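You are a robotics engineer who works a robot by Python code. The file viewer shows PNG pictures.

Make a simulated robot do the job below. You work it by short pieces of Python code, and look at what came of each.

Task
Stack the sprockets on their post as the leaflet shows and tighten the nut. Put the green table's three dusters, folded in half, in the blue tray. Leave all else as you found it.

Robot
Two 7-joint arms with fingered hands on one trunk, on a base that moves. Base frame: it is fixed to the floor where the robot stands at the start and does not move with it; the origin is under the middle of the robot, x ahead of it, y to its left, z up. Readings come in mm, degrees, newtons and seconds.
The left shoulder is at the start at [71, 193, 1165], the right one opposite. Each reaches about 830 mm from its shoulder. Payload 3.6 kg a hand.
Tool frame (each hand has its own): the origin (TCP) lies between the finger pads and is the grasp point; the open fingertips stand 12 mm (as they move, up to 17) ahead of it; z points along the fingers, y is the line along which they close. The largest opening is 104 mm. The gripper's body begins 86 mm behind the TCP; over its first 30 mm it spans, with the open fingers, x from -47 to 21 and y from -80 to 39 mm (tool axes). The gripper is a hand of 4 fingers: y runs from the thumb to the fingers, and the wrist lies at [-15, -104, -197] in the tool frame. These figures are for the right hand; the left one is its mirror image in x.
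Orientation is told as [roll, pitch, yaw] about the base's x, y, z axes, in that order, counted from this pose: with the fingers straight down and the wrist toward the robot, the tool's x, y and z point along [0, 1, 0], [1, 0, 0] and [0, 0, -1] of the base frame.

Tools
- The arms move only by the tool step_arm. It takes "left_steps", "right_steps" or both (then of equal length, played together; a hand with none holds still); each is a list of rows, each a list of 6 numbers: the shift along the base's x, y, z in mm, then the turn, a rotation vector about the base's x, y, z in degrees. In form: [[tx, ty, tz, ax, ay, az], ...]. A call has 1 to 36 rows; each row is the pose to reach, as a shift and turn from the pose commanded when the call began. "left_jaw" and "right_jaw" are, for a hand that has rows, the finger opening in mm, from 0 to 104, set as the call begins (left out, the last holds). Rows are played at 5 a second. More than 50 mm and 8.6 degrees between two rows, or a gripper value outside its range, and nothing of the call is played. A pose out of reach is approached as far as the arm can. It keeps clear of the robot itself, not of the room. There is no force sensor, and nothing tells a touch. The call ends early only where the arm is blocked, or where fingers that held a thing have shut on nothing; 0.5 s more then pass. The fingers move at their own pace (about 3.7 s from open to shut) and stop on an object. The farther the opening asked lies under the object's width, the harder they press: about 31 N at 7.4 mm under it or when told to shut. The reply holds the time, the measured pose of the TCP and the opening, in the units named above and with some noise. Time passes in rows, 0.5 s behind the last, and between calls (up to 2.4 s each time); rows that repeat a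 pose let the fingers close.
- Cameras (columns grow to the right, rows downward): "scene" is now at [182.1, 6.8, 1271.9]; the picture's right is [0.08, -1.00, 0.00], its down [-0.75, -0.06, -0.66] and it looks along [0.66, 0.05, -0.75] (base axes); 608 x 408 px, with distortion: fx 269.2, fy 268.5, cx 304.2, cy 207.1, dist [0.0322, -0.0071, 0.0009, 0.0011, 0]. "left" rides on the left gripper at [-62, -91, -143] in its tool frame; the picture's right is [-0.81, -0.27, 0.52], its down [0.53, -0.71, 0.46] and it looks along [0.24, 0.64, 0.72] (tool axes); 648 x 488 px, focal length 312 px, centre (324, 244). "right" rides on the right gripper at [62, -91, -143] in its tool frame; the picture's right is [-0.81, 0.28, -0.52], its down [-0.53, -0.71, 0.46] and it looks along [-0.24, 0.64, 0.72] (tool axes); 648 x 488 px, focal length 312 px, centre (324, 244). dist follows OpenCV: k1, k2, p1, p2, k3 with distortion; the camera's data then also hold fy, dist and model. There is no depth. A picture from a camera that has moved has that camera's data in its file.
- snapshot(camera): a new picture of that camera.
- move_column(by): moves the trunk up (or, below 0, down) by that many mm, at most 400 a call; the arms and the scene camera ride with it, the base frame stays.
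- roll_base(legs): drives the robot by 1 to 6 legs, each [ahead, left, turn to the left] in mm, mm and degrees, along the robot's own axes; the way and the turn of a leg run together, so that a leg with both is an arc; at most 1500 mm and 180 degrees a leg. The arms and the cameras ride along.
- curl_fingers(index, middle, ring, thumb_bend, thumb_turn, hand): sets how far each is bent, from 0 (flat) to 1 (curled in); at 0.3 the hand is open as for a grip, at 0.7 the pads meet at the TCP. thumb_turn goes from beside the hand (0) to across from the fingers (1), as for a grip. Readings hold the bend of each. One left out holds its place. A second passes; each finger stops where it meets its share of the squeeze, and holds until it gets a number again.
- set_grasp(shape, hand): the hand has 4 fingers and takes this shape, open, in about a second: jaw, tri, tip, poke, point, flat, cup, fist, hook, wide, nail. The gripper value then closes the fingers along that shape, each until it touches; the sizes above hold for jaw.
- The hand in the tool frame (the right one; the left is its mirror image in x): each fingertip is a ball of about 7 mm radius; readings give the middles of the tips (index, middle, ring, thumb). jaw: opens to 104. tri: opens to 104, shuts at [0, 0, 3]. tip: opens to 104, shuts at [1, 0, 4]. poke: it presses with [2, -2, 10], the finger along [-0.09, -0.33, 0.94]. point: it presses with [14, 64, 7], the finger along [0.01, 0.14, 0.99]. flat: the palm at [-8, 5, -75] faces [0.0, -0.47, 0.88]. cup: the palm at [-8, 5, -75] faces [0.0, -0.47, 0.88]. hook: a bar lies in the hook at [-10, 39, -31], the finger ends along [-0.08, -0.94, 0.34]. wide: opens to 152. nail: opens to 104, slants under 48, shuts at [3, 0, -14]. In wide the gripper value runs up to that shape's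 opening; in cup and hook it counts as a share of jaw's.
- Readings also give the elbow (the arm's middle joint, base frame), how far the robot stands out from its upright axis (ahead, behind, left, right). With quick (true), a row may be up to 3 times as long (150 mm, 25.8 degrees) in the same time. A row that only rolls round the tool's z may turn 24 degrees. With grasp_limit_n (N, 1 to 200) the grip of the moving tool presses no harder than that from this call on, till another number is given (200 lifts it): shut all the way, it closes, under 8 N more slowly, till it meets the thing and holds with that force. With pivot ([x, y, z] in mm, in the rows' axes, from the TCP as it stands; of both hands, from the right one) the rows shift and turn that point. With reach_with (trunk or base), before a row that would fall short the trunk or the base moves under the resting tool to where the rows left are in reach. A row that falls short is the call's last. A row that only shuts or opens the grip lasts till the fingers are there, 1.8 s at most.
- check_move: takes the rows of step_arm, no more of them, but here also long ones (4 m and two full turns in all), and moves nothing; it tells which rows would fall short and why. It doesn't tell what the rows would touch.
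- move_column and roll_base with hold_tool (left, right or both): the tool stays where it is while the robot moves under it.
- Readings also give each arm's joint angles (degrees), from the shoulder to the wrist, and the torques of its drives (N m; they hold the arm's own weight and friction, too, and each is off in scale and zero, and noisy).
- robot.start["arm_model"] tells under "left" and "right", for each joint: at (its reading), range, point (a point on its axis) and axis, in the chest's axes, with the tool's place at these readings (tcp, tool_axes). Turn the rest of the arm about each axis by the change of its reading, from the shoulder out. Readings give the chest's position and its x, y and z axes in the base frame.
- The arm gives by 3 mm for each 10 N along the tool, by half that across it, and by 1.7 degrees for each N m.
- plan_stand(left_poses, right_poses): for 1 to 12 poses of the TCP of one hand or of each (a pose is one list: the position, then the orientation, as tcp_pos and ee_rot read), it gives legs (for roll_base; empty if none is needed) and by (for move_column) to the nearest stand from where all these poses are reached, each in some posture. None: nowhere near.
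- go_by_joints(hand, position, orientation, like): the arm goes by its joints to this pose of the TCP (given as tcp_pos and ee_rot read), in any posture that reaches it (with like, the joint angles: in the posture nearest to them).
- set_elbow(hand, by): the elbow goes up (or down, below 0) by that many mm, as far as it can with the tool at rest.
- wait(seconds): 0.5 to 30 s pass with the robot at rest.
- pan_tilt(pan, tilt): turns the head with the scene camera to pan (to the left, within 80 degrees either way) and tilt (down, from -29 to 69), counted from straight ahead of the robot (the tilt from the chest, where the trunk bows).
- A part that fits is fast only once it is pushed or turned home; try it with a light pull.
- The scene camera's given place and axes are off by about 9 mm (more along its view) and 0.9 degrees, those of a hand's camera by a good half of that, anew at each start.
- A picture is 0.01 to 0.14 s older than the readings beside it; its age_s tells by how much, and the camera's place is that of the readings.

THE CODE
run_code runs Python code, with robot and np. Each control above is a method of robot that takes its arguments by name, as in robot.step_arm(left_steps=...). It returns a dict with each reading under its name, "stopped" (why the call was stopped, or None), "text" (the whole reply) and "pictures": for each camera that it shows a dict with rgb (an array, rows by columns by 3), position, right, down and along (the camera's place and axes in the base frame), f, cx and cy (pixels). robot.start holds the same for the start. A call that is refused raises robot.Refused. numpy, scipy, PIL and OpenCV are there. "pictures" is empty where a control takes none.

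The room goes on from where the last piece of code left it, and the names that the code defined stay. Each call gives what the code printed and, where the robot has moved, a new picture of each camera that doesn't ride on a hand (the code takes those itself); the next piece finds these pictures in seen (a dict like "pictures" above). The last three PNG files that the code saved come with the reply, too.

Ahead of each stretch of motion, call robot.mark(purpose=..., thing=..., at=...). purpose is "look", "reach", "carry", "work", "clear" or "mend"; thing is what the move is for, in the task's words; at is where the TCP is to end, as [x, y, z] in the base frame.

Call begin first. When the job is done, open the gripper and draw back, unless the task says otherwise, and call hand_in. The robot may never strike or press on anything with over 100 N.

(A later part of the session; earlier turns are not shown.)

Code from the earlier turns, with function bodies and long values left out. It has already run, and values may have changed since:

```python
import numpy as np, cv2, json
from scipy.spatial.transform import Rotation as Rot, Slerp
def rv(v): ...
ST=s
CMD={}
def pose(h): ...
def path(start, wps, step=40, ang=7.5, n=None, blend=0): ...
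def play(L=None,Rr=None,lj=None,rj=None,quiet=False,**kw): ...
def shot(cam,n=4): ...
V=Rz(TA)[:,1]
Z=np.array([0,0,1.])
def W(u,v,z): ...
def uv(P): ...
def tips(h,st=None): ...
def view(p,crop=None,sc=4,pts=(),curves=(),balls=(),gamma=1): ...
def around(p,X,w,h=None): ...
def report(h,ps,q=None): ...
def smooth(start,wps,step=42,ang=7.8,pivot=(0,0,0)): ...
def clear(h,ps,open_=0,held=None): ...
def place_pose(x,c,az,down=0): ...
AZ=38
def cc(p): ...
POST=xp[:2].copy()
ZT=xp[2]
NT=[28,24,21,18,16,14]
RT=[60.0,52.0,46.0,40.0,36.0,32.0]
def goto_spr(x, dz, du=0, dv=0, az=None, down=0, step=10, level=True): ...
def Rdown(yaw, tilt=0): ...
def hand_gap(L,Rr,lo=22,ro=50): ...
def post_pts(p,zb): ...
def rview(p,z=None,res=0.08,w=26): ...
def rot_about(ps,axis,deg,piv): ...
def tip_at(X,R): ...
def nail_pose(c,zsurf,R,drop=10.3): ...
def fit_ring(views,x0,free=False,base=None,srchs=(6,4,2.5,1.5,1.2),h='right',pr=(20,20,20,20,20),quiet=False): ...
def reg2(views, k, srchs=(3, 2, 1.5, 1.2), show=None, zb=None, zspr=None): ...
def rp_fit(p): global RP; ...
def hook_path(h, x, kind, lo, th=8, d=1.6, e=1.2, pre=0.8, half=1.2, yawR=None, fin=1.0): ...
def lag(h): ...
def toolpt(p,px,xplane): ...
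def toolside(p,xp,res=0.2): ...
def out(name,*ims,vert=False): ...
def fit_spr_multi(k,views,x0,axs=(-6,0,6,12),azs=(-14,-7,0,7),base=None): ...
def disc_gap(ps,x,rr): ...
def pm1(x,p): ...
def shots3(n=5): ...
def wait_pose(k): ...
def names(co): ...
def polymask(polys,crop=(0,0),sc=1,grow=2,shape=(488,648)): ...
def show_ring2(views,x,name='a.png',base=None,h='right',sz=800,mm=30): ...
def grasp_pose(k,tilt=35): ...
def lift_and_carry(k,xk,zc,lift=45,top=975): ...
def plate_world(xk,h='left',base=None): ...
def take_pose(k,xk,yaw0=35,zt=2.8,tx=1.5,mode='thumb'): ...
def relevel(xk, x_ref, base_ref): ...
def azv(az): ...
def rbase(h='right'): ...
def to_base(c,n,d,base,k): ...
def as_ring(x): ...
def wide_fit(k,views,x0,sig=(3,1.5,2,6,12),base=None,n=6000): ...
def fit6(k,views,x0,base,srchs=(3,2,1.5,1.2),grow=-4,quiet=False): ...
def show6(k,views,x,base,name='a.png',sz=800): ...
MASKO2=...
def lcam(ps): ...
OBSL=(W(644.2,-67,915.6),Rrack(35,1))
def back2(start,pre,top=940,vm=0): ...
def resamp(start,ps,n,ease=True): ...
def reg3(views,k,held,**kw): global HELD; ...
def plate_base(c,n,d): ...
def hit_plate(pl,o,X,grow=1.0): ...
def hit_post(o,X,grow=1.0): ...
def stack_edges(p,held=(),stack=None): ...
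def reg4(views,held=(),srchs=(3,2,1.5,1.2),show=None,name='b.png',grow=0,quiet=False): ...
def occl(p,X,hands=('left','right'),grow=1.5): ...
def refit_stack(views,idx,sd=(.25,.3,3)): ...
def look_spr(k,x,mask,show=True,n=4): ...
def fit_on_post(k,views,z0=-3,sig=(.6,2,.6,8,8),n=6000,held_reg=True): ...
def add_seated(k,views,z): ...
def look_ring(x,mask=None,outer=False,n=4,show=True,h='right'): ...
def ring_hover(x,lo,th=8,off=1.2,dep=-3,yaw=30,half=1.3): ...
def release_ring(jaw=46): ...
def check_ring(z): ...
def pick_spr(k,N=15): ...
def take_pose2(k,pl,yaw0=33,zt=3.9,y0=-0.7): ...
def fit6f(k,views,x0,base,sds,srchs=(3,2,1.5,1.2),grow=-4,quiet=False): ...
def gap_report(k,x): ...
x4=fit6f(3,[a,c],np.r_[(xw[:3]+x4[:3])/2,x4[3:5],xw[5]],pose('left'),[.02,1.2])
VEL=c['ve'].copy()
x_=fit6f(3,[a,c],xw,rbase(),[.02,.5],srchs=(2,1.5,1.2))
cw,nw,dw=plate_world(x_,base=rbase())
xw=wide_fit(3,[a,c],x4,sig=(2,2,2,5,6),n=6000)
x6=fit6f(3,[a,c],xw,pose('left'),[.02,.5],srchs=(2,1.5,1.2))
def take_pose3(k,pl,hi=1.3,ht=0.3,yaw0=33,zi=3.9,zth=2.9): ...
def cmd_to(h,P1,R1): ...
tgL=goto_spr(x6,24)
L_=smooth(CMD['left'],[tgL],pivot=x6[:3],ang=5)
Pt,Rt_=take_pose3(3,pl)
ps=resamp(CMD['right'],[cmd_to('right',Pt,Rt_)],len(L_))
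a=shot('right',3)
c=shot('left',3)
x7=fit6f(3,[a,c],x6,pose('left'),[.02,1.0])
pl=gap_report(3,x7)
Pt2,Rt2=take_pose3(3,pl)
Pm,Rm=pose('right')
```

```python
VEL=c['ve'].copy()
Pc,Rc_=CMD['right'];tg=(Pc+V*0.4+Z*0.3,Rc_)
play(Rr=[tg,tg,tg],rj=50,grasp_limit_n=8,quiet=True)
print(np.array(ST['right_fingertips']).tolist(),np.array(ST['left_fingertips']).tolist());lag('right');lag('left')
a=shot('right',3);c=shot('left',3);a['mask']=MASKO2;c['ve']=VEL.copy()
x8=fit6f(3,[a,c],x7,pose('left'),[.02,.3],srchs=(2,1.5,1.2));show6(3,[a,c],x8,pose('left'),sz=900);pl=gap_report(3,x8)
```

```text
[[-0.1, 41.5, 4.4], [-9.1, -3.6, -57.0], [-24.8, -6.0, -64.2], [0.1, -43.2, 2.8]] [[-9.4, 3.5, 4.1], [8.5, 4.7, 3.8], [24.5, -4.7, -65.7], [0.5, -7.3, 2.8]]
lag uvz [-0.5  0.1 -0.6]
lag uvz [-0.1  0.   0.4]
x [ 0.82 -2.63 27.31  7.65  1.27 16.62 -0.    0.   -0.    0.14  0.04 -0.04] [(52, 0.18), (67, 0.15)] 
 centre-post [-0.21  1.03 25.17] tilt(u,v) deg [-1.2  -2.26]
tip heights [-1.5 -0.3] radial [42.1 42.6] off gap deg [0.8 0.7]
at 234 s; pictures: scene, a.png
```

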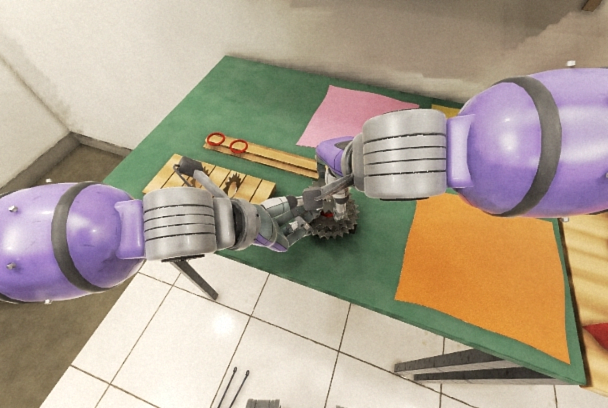

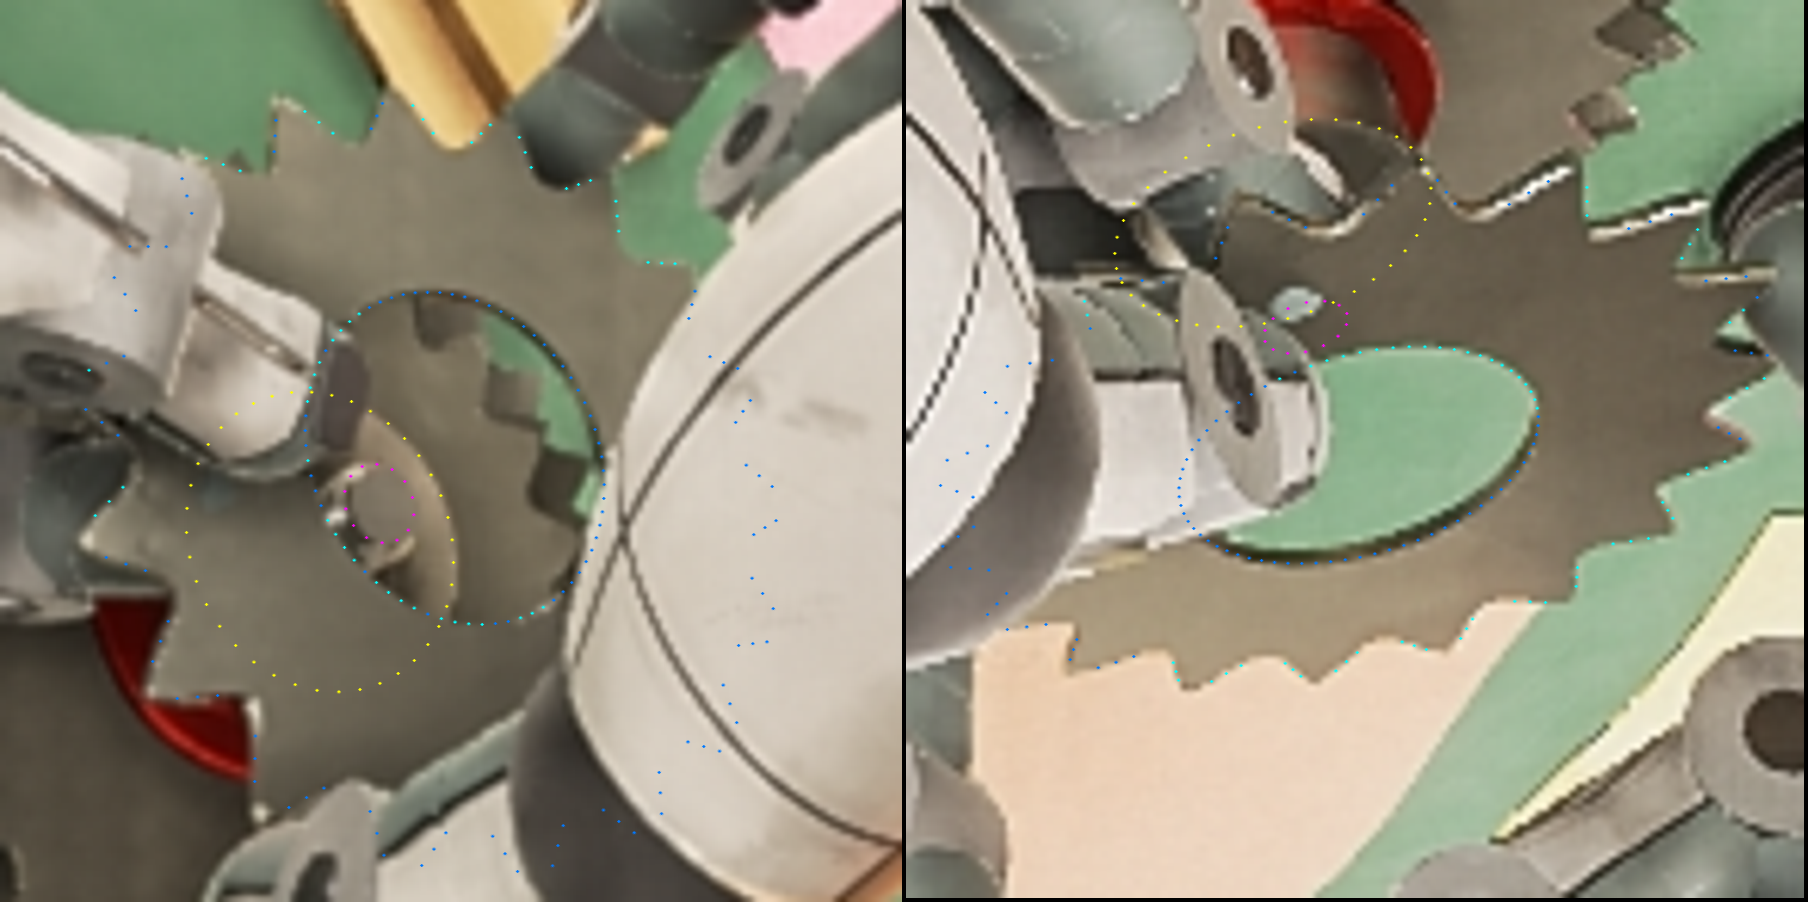

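```python
c1=shot('left',6);c1['ve']=c['ve'].copy();a1=shot('right',6);a1['mask']=MASKO2
T_=tips('right');q=cc(c1);qa=cc(a1)
out('a.png',view(q,around(q,T_[0],32),12,balls=[T_[0]],gamma=.7),view(qa,around(qa,T_[0],32),12,balls=[T_[0]],gamma=.7))
out('b.png',view(q,around(q,T_[3],40),10,balls=[T_[3]],gamma=.7),view(qa,around(qa,T_[3],40),10,balls=[T_[3]],gamma=.7))
x9=fit6f(3,[a1,c1],x8,pose('left'),[.02,.3],srchs=(2,1.5,1.2));pl=gap_report(3,x9)
```

```text
x [ 0.8  -2.63 27.34  7.68  1.28 16.6  -0.    0.   -0.    0.04  0.   -0.01] [(52, 0.17), (67, 0.15)] 
 centre-post [-0.2   1.06 25.16] tilt(u,v) deg [-1.2  -2.29]
tip heights [-1.5 -0.3] radial [42.1 42.6] off gap deg [0.8 0.7]
at 234 s; pictures: a.png, b.png
```

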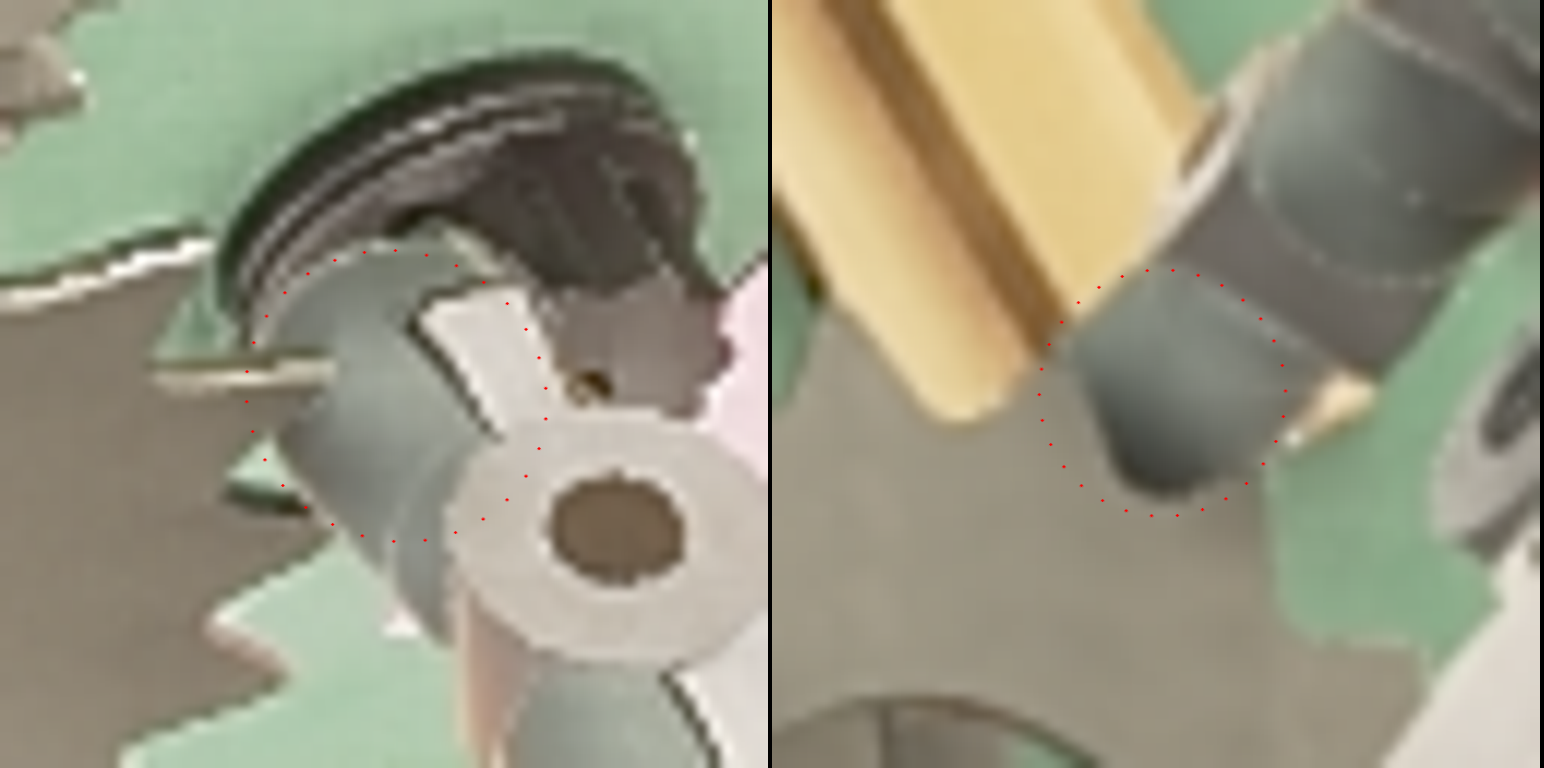

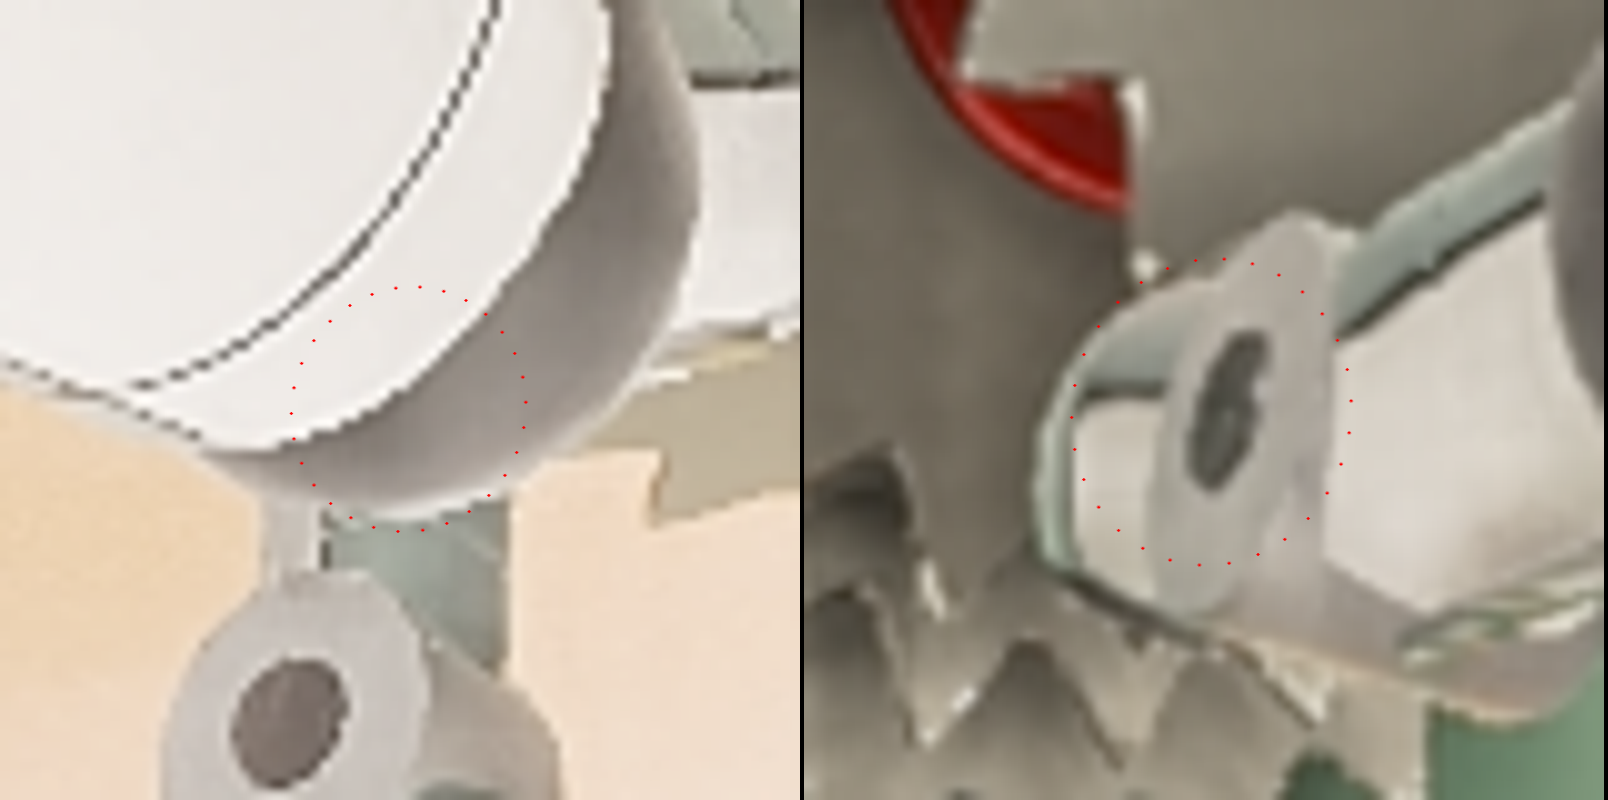

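```python
xr4=to_base(*pl,rbase(),3);print(xr4.round(2))
robot.mark(purpose='clear',thing='sprocket 4',at=OBSL[0].round(1).tolist())
play(L=[CMD['left']],lj=18,quiet=True);print(np.array(ST['right_fingertips']).tolist())
a=shot('right',2);c=shot('left',2);a['mask']=MASKO2;c['ve']=c1['ve'].copy()
x_=fit6f(3,[a,c],xr4,rbase(),[.02,.5]);show6(3,[a,c],x_,rbase(),sz=900)
cw,nw,dw=plate_world(x_,base=rbase());T_=tips('right');print('tip heights',((T_-cw)@nw).round(1),'radial',np.linalg.norm(np.cross(T_-cw,nw),axis=1).round(1))
```

```text
[-0.1  2.7 -0.6 -0.3 -2.1  9.4 40.   8.5 16.2]
[[-0.1, 41.5, 4.4], [-9.1, -0.7, -58.1], [-24.9, -4.4, -64.8], [0.1, -43.2, 2.8]]
x [-0.2   2.3  -0.56 -0.95 -1.02  8.94 -0.    0.   -0.    0.07 -0.   -0.01] [(49, 0.21), (65, 0.17)] 
 centre-post [-0.21  0.81 25.77] tilt(u,v) deg [-0.69 -1.15]
tip heights [-1.4 60.2 66.6 -1.2] radial [42.1 10.4 26.8 42.6]
at 236 s; pictures: scene, a.png
```

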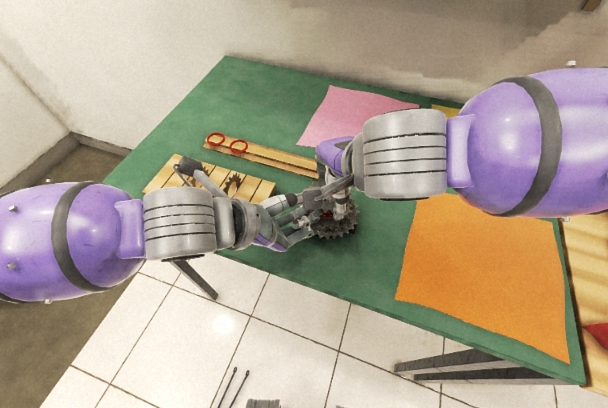

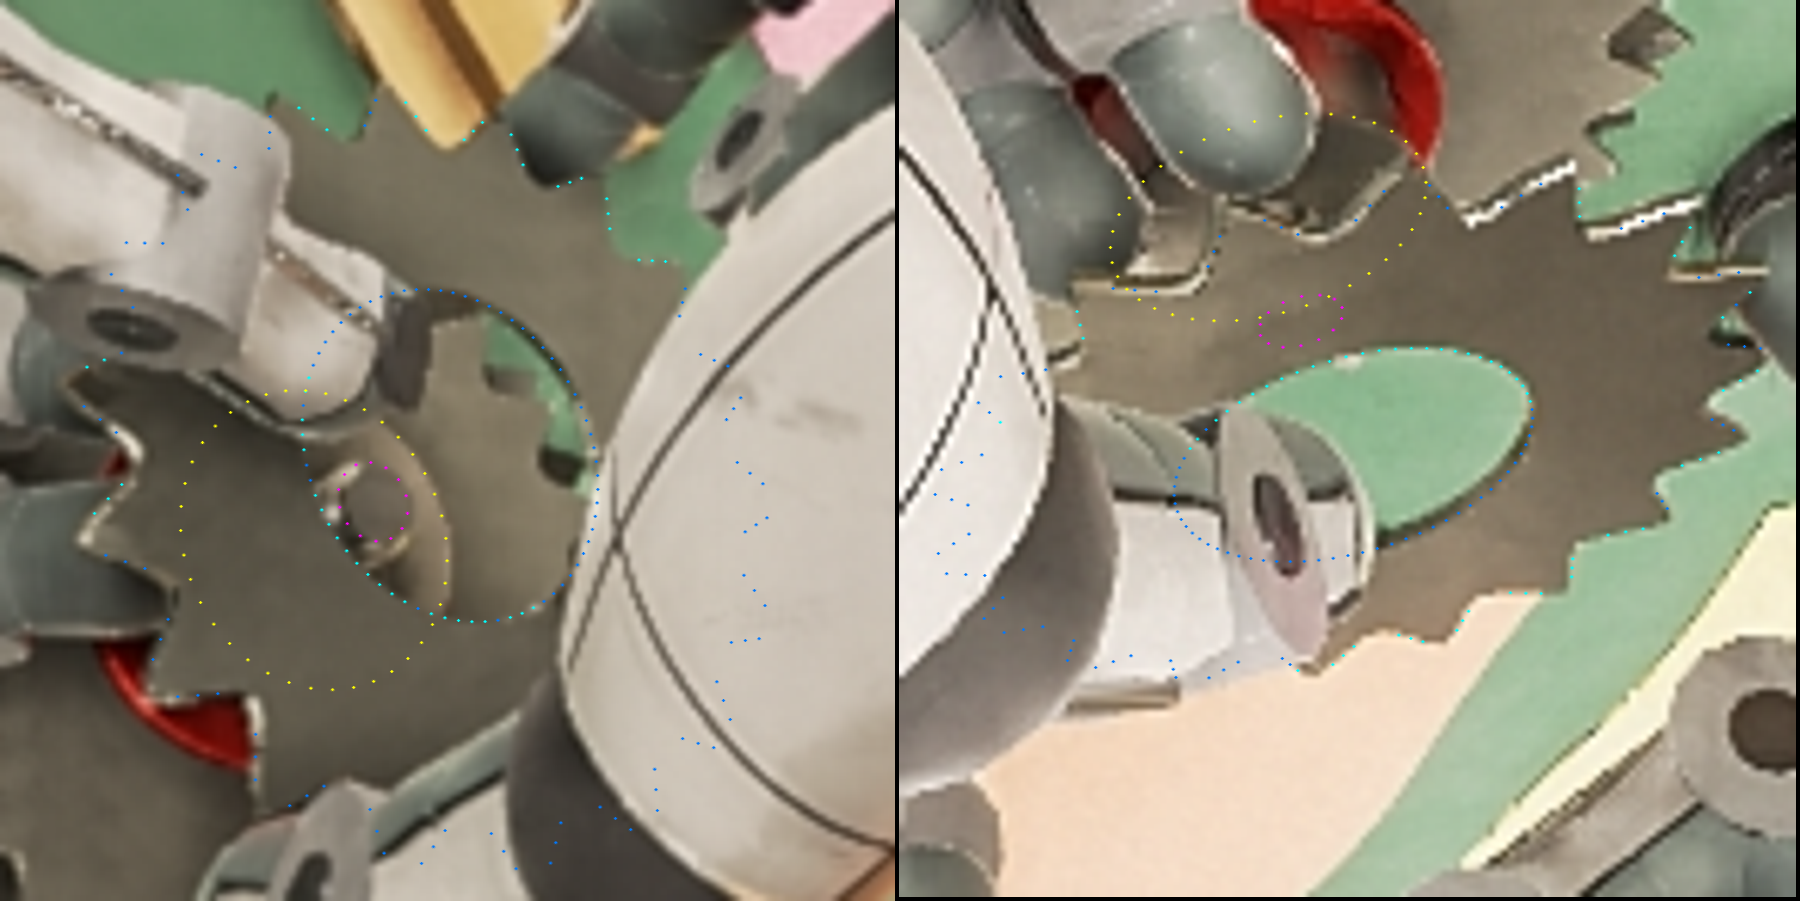

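```python
xr4=x_.copy();R_=pose('right')[1];xd=R_[:,0]*[1,1,0];xd/=np.linalg.norm(xd);print(uv(xd))
Pc,Rc_=CMD['left'];ps=path(CMD['left'],[(Pc+azv(245)*10,Rc_,10),(Pc+azv(255)*50,Rc_,22)])
L_=ps+back2(ps[-1],OBSL,935,-15);clear('left',L_,20);report('left',L_)
for lo in (xd,-xd):
    H=hook_path('right',as_ring(xr4),'ring',lo,th=7,half=1.0);hov=H['ps'](7,1.4,-2.5);report('right',path(CMD['right'],[hov]))
lo=-xd;H=hook_path('right',as_ring(xr4),'ring',lo,th=7,half=1.0);hov=H['ps'](7,1.4,-2.5)
Rr_=[CMD['right']]*4+resamp(CMD['right'],smooth(CMD['right'],[(hov[0]+Z*12,hov[1]),hov],pivot=as_ring(xr4)[:3],step=6,ang=3),8)
hand_gap(L_,Rr_,18,72)
robot.mark(purpose='carry',thing='sprocket 4',at=hov[0].round(1).tolist())
play(L=L_,Rr=Rr_)
print(np.array(ST['right_fingertips']).tolist());lag('right')
xh,a,c=look_spr(3,xr4,MASKO2);print('wanted',uv(lo*1.4).round(2),1+2.5+2,np.degrees(uv(lo)*np.sin(np.radians(7))))
```

```text
[-0.8 -0.6 -0. ]
clear hand-rack 32 hand-table 45 hand-post 13 | disc-rack 999 disc-post 999
n 19 worst 0.0 margin 8 q [ 75.  84. -60. 122. 114. -41. -97.] maxdq 6.0 elb [ 456. -440. 1136.] min elb z 1026.0
n 1 worst 0.0 margin 18 q [ 109.   30. -102.  126. -145.   80.  -98.] maxdq 0 elb [1196.  -10. 1115.] min elb z 1115.0
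n 2 worst 0.0 margin 17 q [ 106.   40.  -98.  126. -143.   65.  -99.] maxdq 5.0 elb [1248.  -27. 1105.] min elb z 1105.0
hand gap 18
t 240.2 stopped None base [899.9, -566.1, 96.8] chest [895.1, -510.0, 1174.6]
left [628.2, -156.6, 915.6] [34.9, 0.1, -7.9] w 17.2 q [73.5, 83.9, -58.4, 122.0, 113.7, -41.6, -96.9] elb [390.0, -500.0, 1135.0]
right [860.5, -118.7, 869.0] [7.7, -0.8, 116.7] w 72.5 q [105.7, 40.0, -97.9, 126.2, -143.1, 65.1, -99.1] elb [1232.0, -200.0, 1105.0]
[[-0.1, 41.5, 4.4], [-9.1, -0.7, -58.1], [-24.9, -4.4, -64.8], [1.3, -44.7, 2.9]]
lag uvz [ 0.2  0.1 -0.3]
right shift [0.7 0.6] 109 res 0.34
left shift [-0.4 -0.1] 167 res 0.37
x [-0.73  1.93 -1.13 -0.4  -0.59  9.34] [(60, 0.16), (76, 0.21)] sd [0.04 0.05 0.05 0.12 0.13 0.09] 
 centre-post [1.76 0.19 5.95] tilt(u,v) deg [6.05 3.72]
tip heights [-2.2 59.9 66.4 -1.3] radial [42.6 10.4 26.6 43.6] z [ 4.  64.1 68.6  4.5]
wanted [1.1 0.8 0. ] 5.5 [5.7 4.  0. ]
at 240 s; pictures: scene, a.png
```

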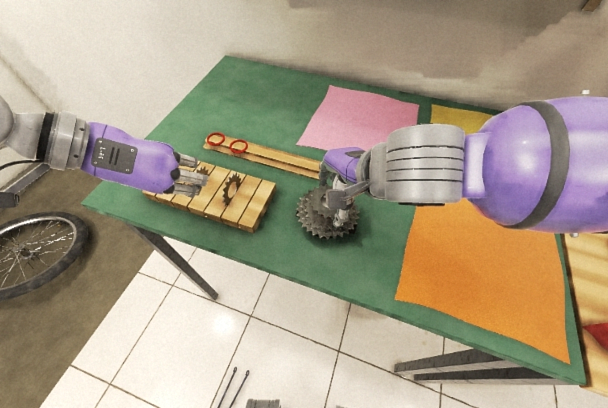

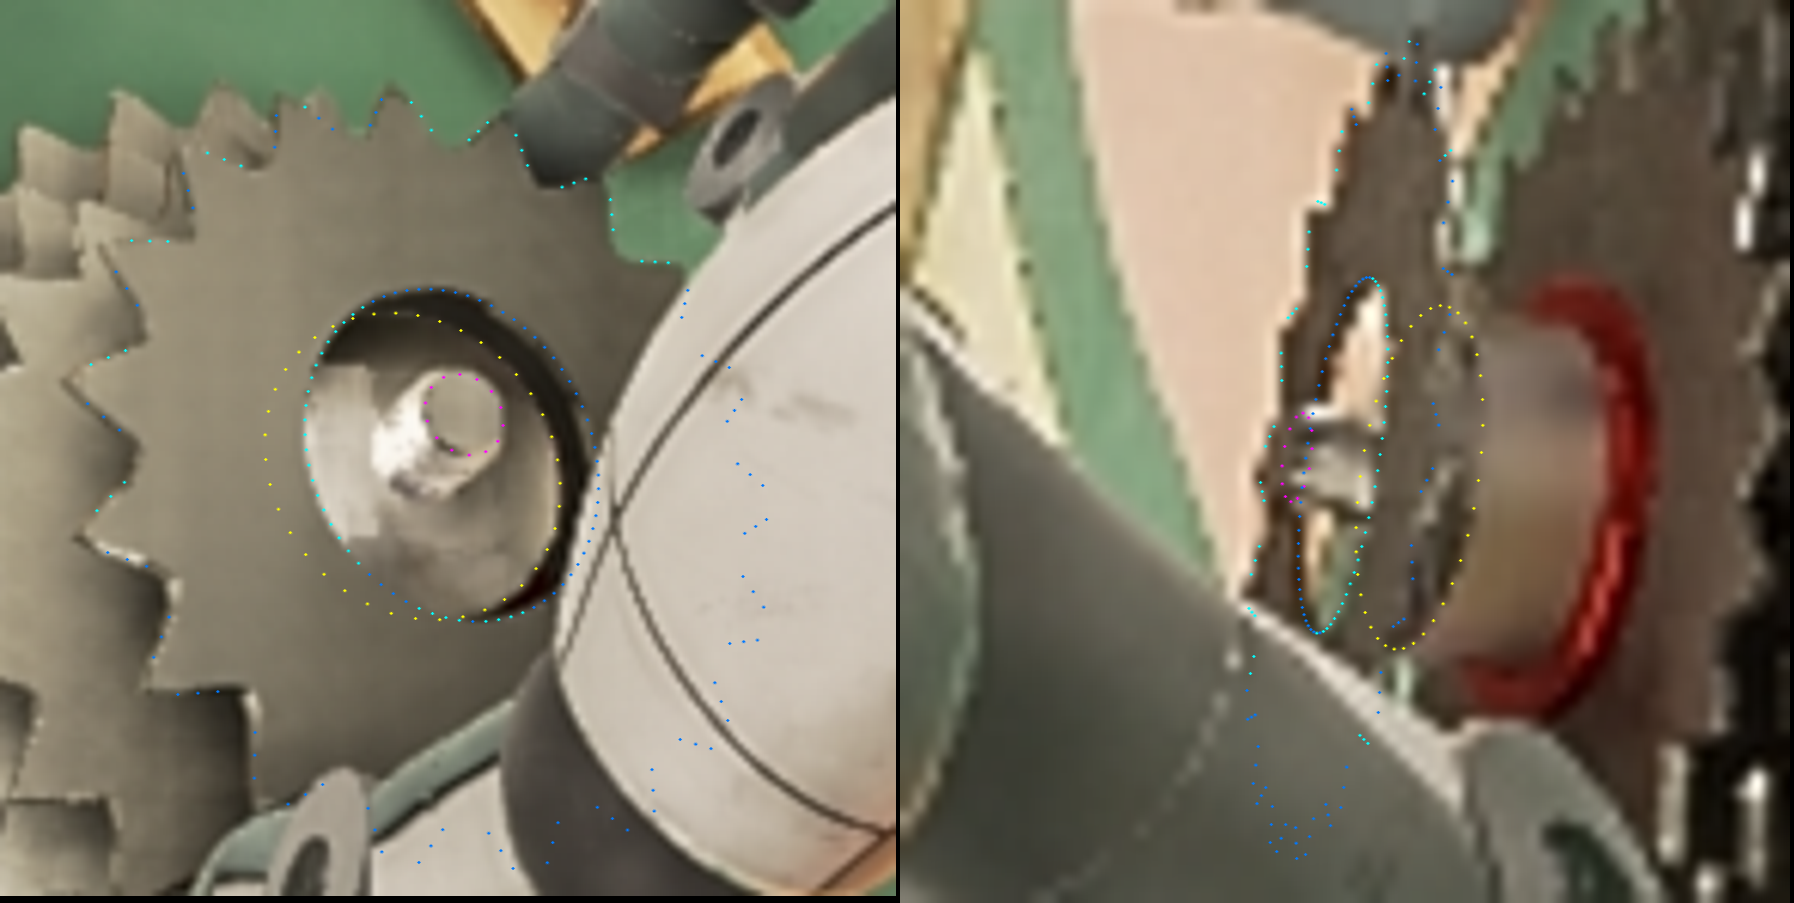

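```python
H=hook_path('right',as_ring(xh),'ring',lo,th=7,half=1.0);f_=H['ps']
ps=[f_(7,1.4,-0.8),f_(7,1.4,0.5),f_(7,1.4,1.4),f_(7,0.4,1.5),f_(7,-0.5,1.6),f_(4.5,-0.5,1.7),f_(2,-0.5,1.9),f_(0,-0.4,2.2),f_(0,-0.2,2.8)]
robot.mark(purpose='carry',thing='sprocket 4',at=(ps[-1][0]-Z*3).round(1).tolist())
play(Rr=ps,quiet=True);e=lag('right');print(np.array(ST['right_fingertips']).tolist())
xh2,a,c=look_spr(3,xh,MASKO2)
```

```text
lag uvz [-0.7  0.  -0.1]
[[-0.6, 40.1, 4.0], [-9.1, -0.7, -58.1], [-24.9, -4.4, -64.8], [0.1, -39.1, 2.7]]
right shift [0.4 1. ] 92 res 0.40
left shift [-0.2  0.2] 122 res 0.43
x [ 0.92  2.88  1.44 -4.92 -1.51  9.45] [(29, 0.28), (53, 0.24)] sd [0.12 0.09 0.11 0.21 0.21 0.14] 
 centre-post [-1.25  2.92 -2.6 ] tilt(u,v) deg [-2.93  3.34]
tip heights [ 2.2 60.3 66.3 -3.3] radial [38.6 12.2 28.2 40.4] z [-3.4 58.2 64.6 -2.8]
at 242 s; pictures: scene, a.png
```

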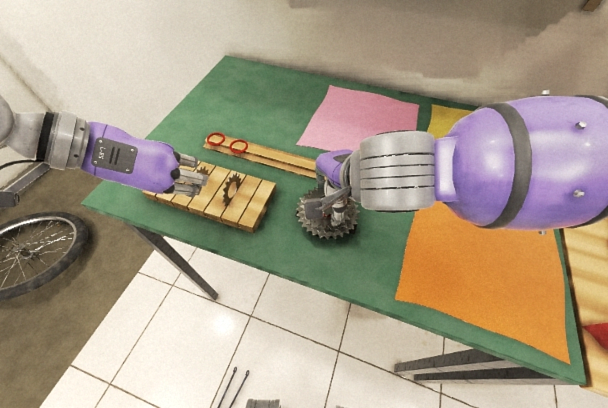

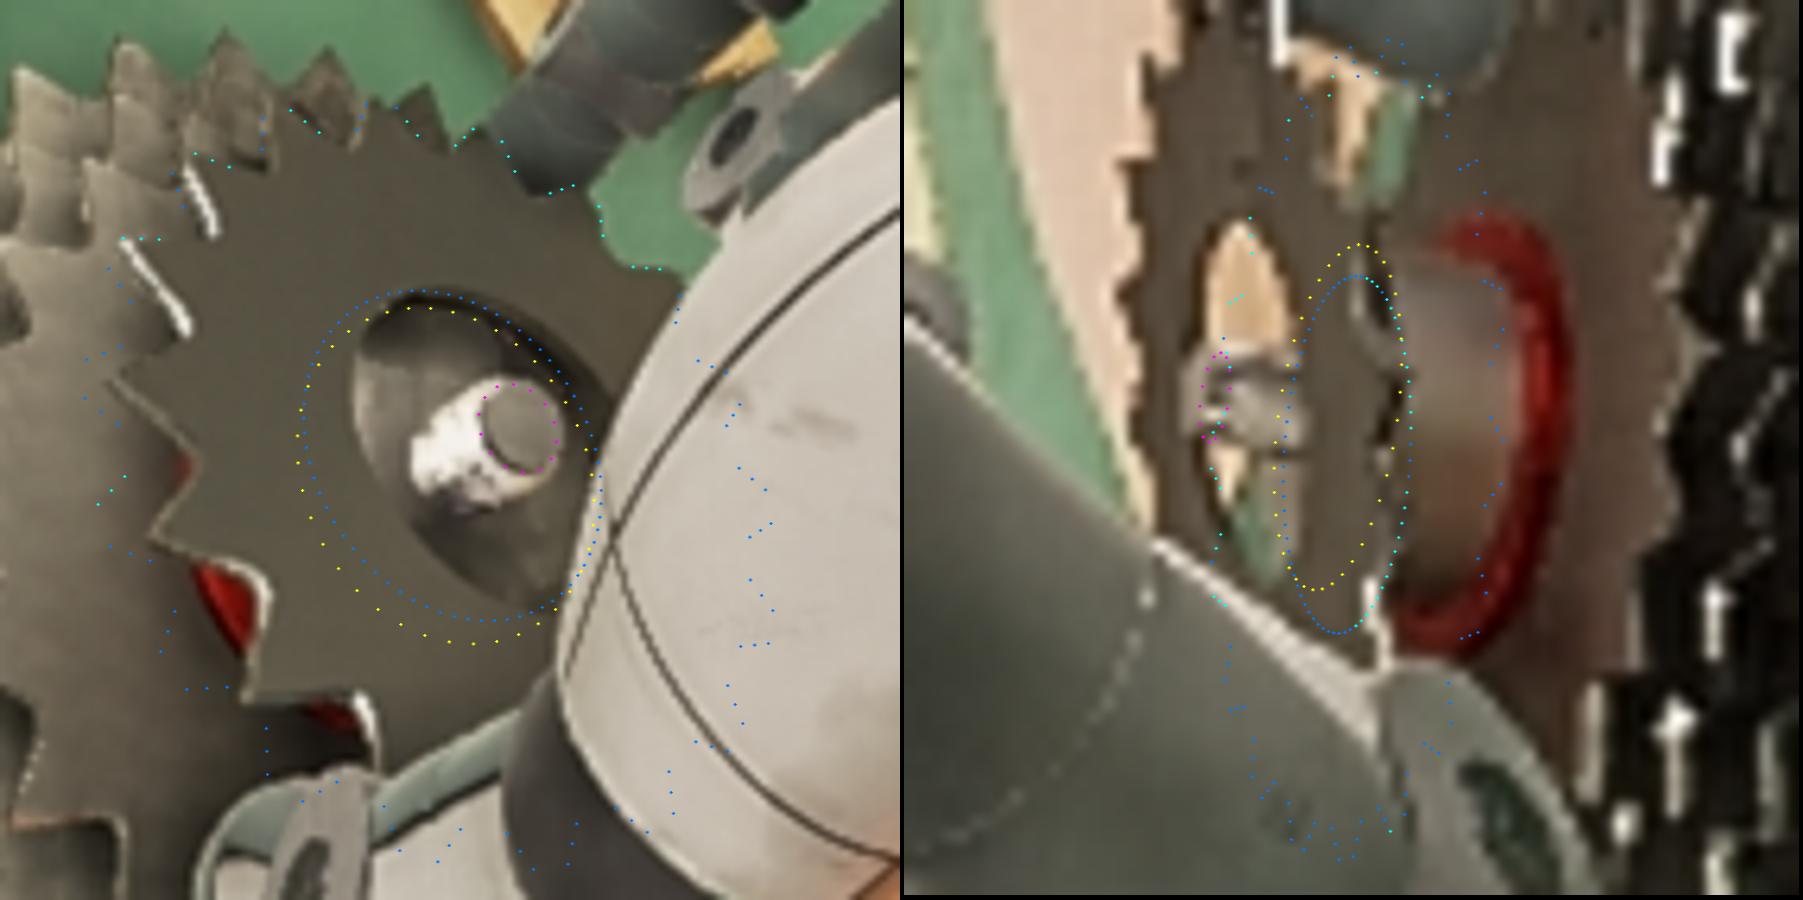

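```python
a=shot('right',3);c=shot('left',4);a['mask']=MASKO2
xw=wide_fit(3,[a,c],np.r_[0,-6,0,0,8,0,40,8.54,16.19],sig=(2,3,2,6,10),base=rbase(),n=12000)
xh2,a,c=look_spr(3,xw,MASKO2)
out('b.png',view(cc(a),(150,150,550,488),2.4),view(cc(c),around(cc(c),W(*POST,ZT),70),5.8))
```

```text
-20.72 [  1.   -7.4  -2.1 -14.2  -1.7   5.5]
-20.71 [  1.1  -7.   -2.  -14.2  -2.    5.6]
-20.71 [  1.1  -7.1  -2.  -14.1  -1.8   5.6]
right shift [0.4 1. ] 94 res 0.44
left shift [-0.3 -0.1] 138 res 0.34
x [  1.17  -6.88  -1.52 -14.11  -0.24   5.82] [(55, 0.18), (79, 0.19)] sd [0.05 0.07 0.06 0.11 0.13 0.1 ] 
 centre-post [0.82 0.65 7.13] tilt(u,v) deg [-7.07 11.5 ]
tip heights [ -0.4  49.8  55.4 -18.4] radial [43.  14.2 29.3 34.1] z [-3.4 58.2 64.6 -2.8]
at 242 s; pictures: a.png, b.png
```

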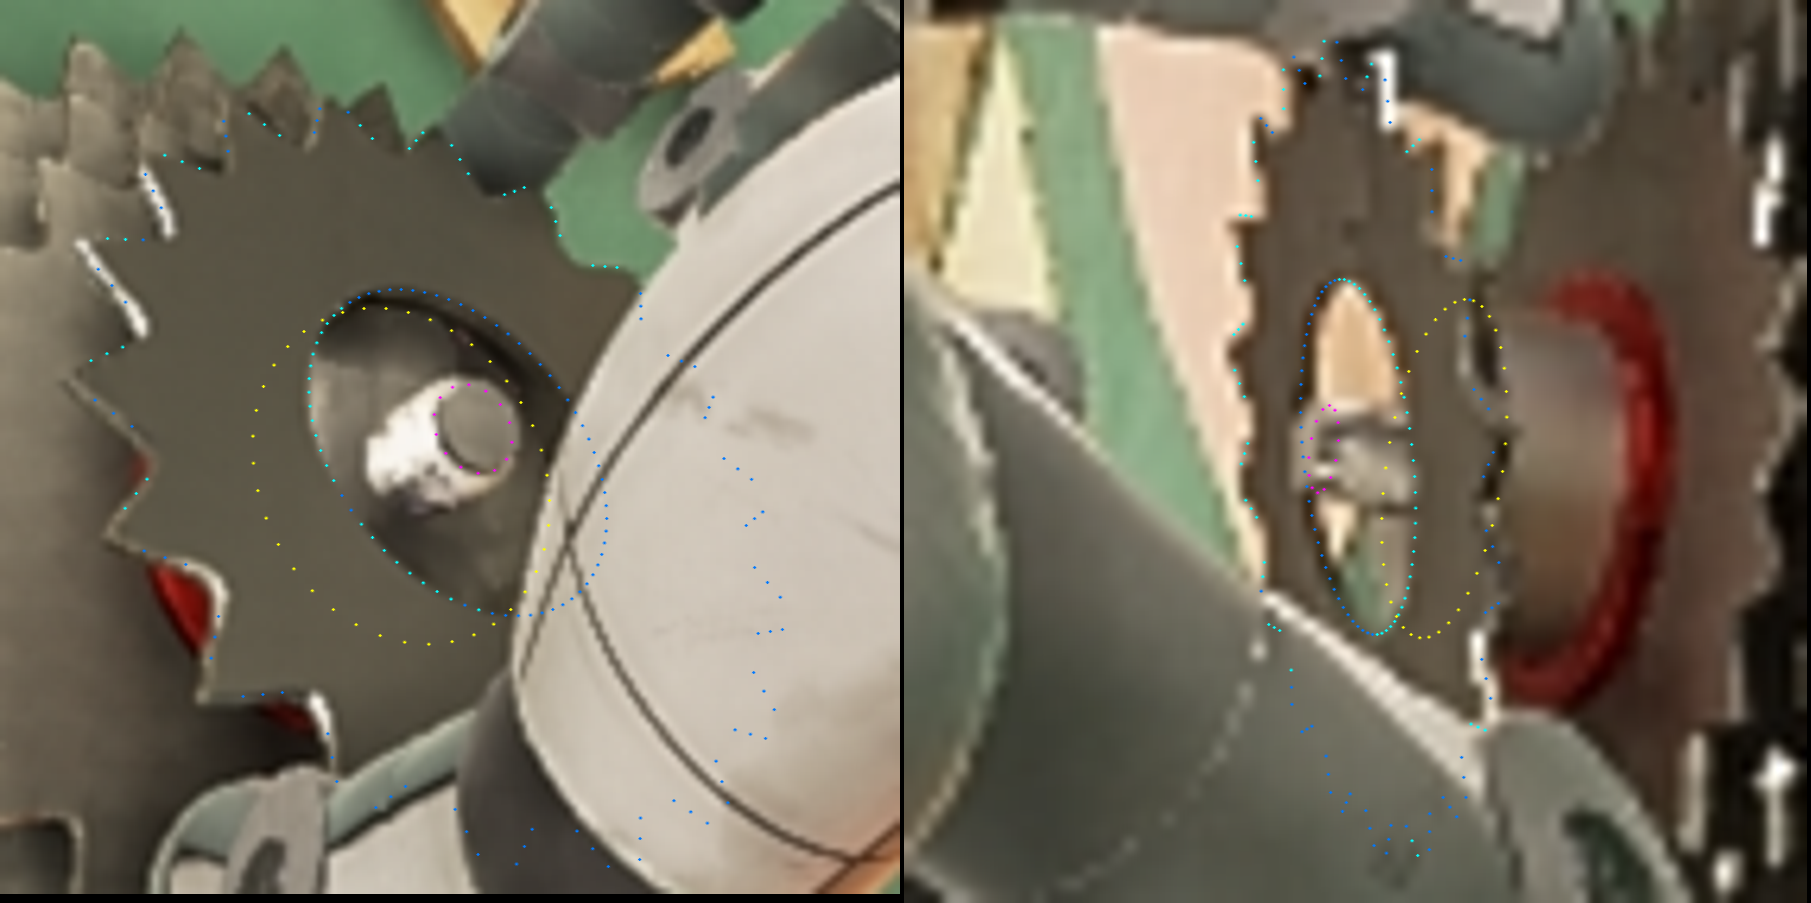

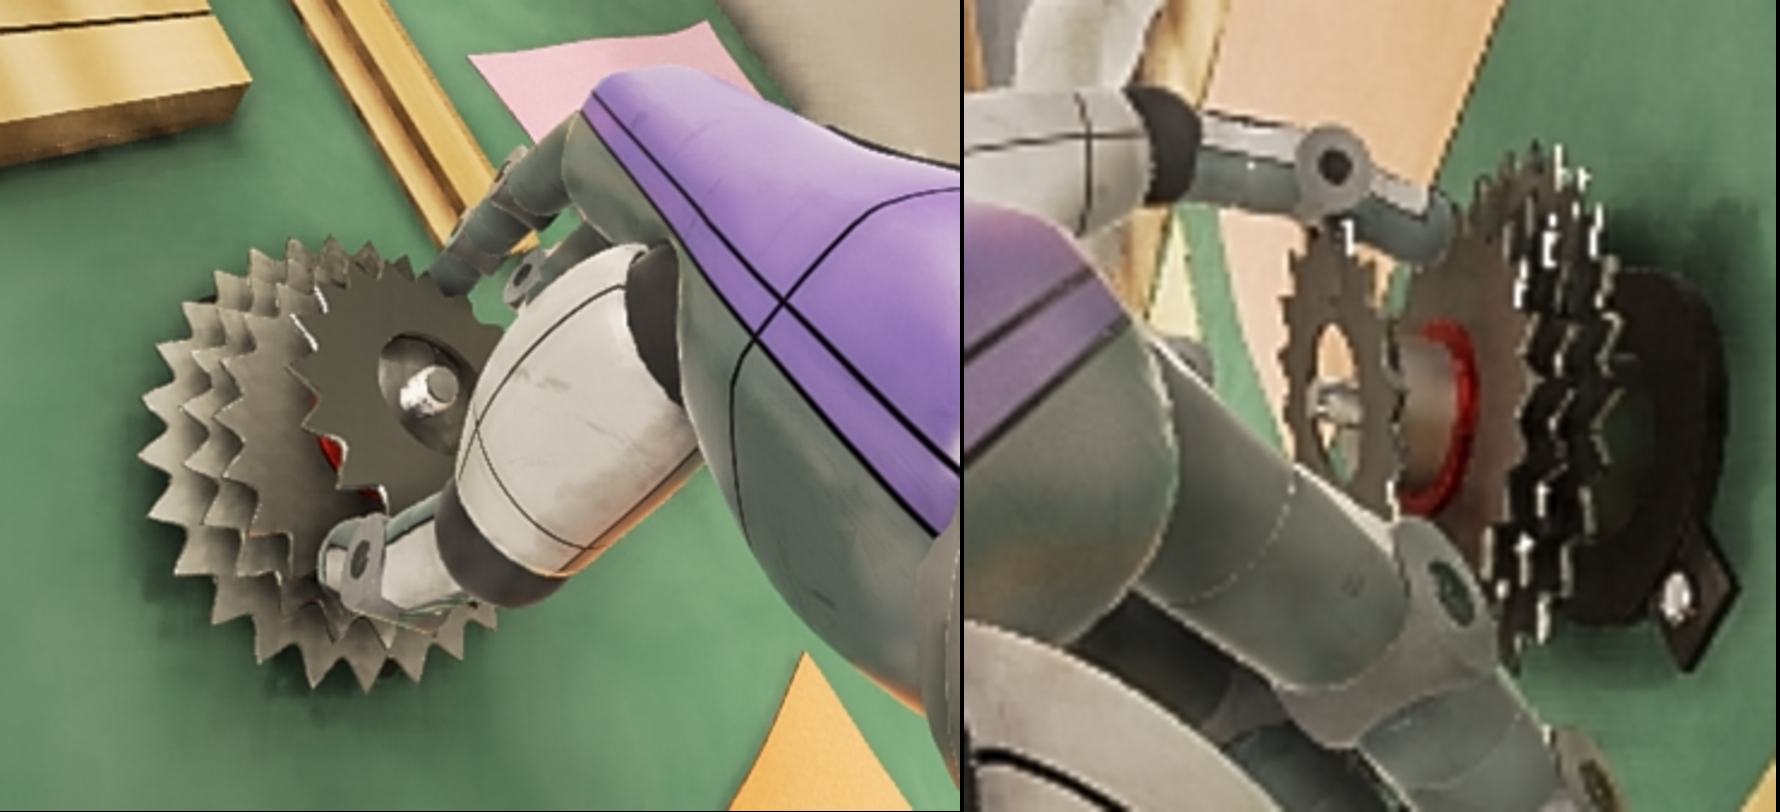

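```python
cw,nw,dw=plate_world(xh2,base=rbase());T_=tips('right');lo=(T_[0]-cw)*[1,1,0];lo/=np.linalg.norm(lo);print(uv(lo),np.degrees(np.arctan2(*uv(lo)[:2])))
H=hook_path('right',as_ring(xh2),'ring',lo,th=13,half=1.0);f_=H['ps']
ps=[f_(13,1.8,-0.8),f_(13,1.8,0.8),f_(13,1.6,2.0),f_(13,0.6,2.1),f_(13,-0.3,2.2)]
Pm,Rm=pose('right');Pc,Rc_=CMD['right']
for P_,R_ in ps[-1:]:
    T_=np.array(ST['right_fingertips'])@R_.T+P_+(Pm-Pc);print(uv(P_+R_@as_ring(xh2)[:3]-W(*POST,ZT)).round(1),(T_[:,2]-ZT).round(1))
robot.mark(purpose='mend',thing='sprocket 4',at=ps[-1][0].round(1).tolist())
play(Rr=ps,quiet=True);e=lag('right');print(np.array(ST['right_fingertips']).tolist(),ST['right_gripper_width'])
xh3,a,c=look_spr(3,xh2,MASKO2)
```

```text
[-0.6  0.8 -0. ] -35.73699509279424
[ 0.9 -0.3  2.6] [-7.6 53.7 60.3 -7.8]
lag uvz [-1.   1.2  1.3]
[[-0.6, 40.1, 4.0], [-9.1, -0.7, -58.1], [-24.9, -4.4, -64.8], [0.1, -39.1, 2.7]] 65.9
right shift [0.3 0.8] 93 res 0.40
left shift [-0.4 -0.2] 126 res 0.39
x [  1.07  -7.01  -1.7  -14.09   0.28   5.44] [(52, 0.21), (77, 0.28)] sd [0.06 0.08 0.07 0.12 0.14 0.12] 
 centre-post [-0.06  0.72  4.06] tilt(u,v) deg [-7.08 10.88]
tip heights [ -0.5  49.8  55.5 -18.5] radial [43.2 13.9 28.9 33.9] z [-6.2 55.1 61.8 -6.3]
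at 243 s; pictures: scene, a.png
```

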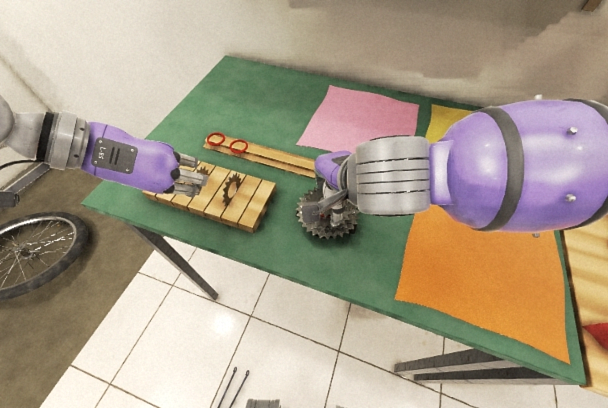

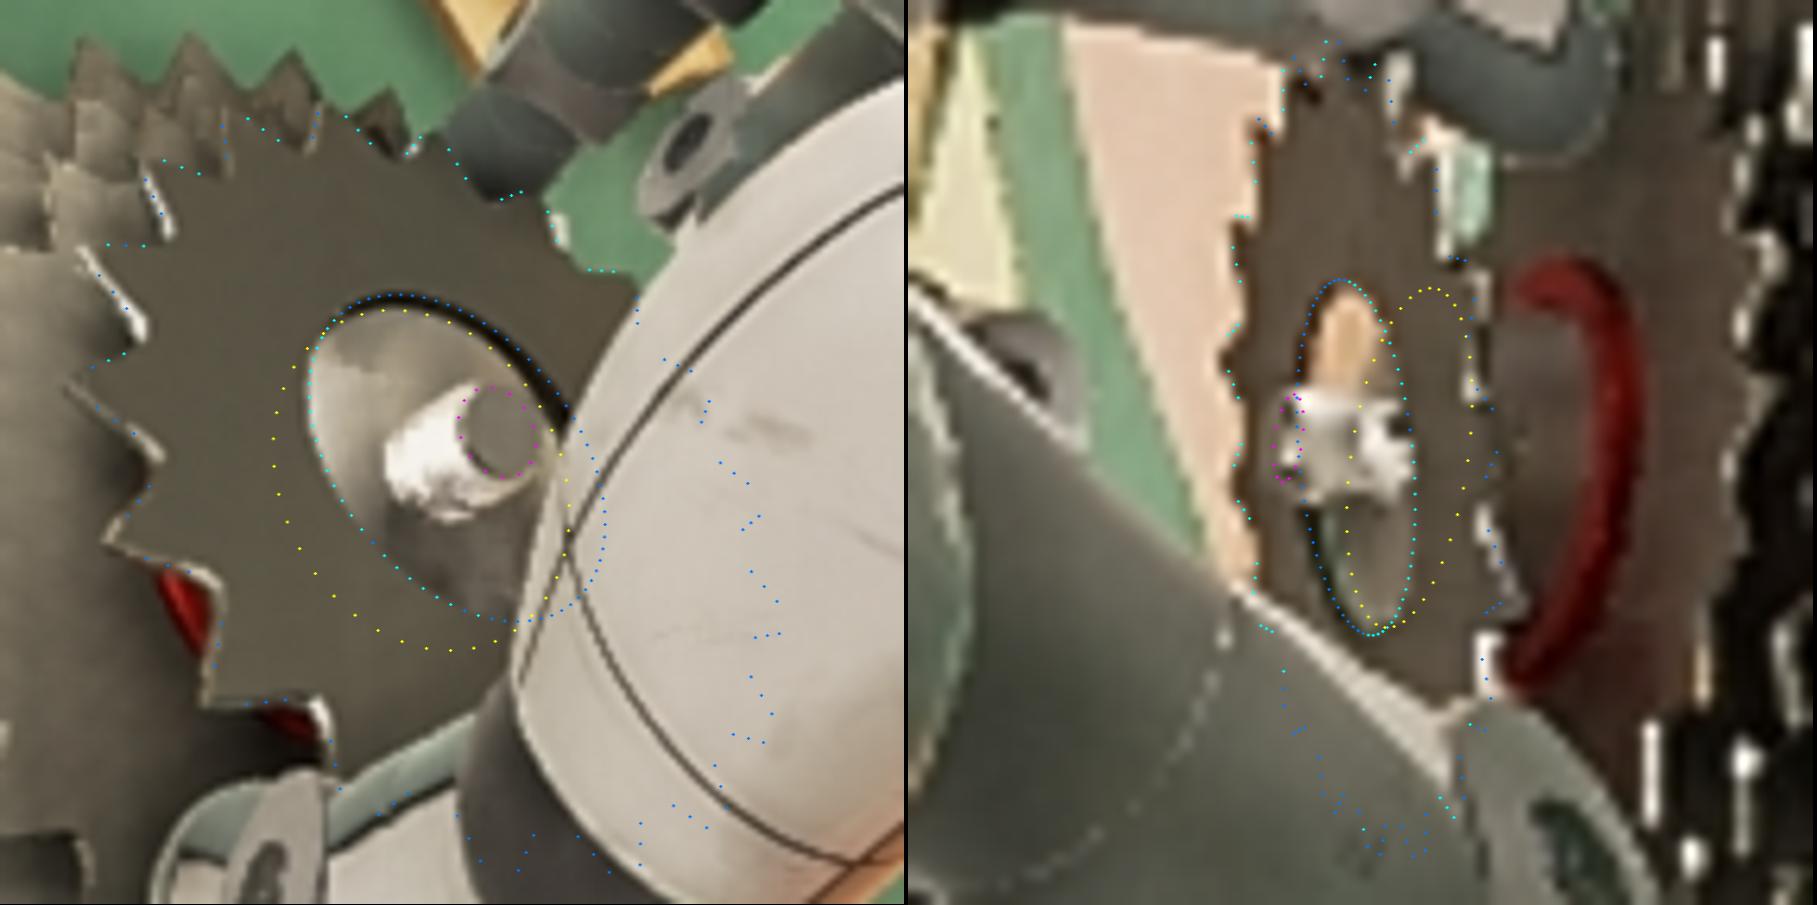

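```python
Pc,Rc_=CMD['right'];T_=tips('right')
ax=np.cross(Z,lo);Rr1=rv(ax*1.3);piv=T_[3]
P1=piv+Rr1@(Pc-piv)+Z*0.9;R1=Rr1@Rc_
P2=P1-lo*1.5
play(Rr=[(P1,R1),(P2,R1)],quiet=True);e=lag('right');print(np.array(ST['right_fingertips']).tolist(),ST['right_gripper_width'])
xh4,a,c=look_spr(3,xh3,MASKO2)
cw,nw,dw=plate_world(xh4,base=rbase());print('low edge',cw[2]-ZT-16.2*np.hypot(*nw[:2])-1,'offset',(cw-W(*POST,0))@lo)
```

```text
lag uvz [-0.7  1.1  1.1]
[[-0.6, 40.1, 4.0], [-9.1, -0.7, -58.1], [-24.9, -4.4, -64.8], [0.1, -39.1, 2.7]] 65.9
right shift [0.1 1.1] 97 res 0.34
left shift [-0.7 -0. ] 127 res 0.38
x [  0.99  -6.62  -0.75 -13.85   0.63   5.93] [(52, 0.22), (74, 0.16)] sd [0.06 0.07 0.06 0.11 0.13 0.12] 
 centre-post [0.32 0.29 3.51] tilt(u,v) deg [-7.43 11.66]
tip heights [ -0.5  50.1  55.9 -18.2] radial [42.2 14.4 29.1 35. ] z [-7.2 55.  61.7 -5.7]
low edge -1.3995470032437285 offset 0.05003986232826992
at 244 s; pictures: scene, a.png
```

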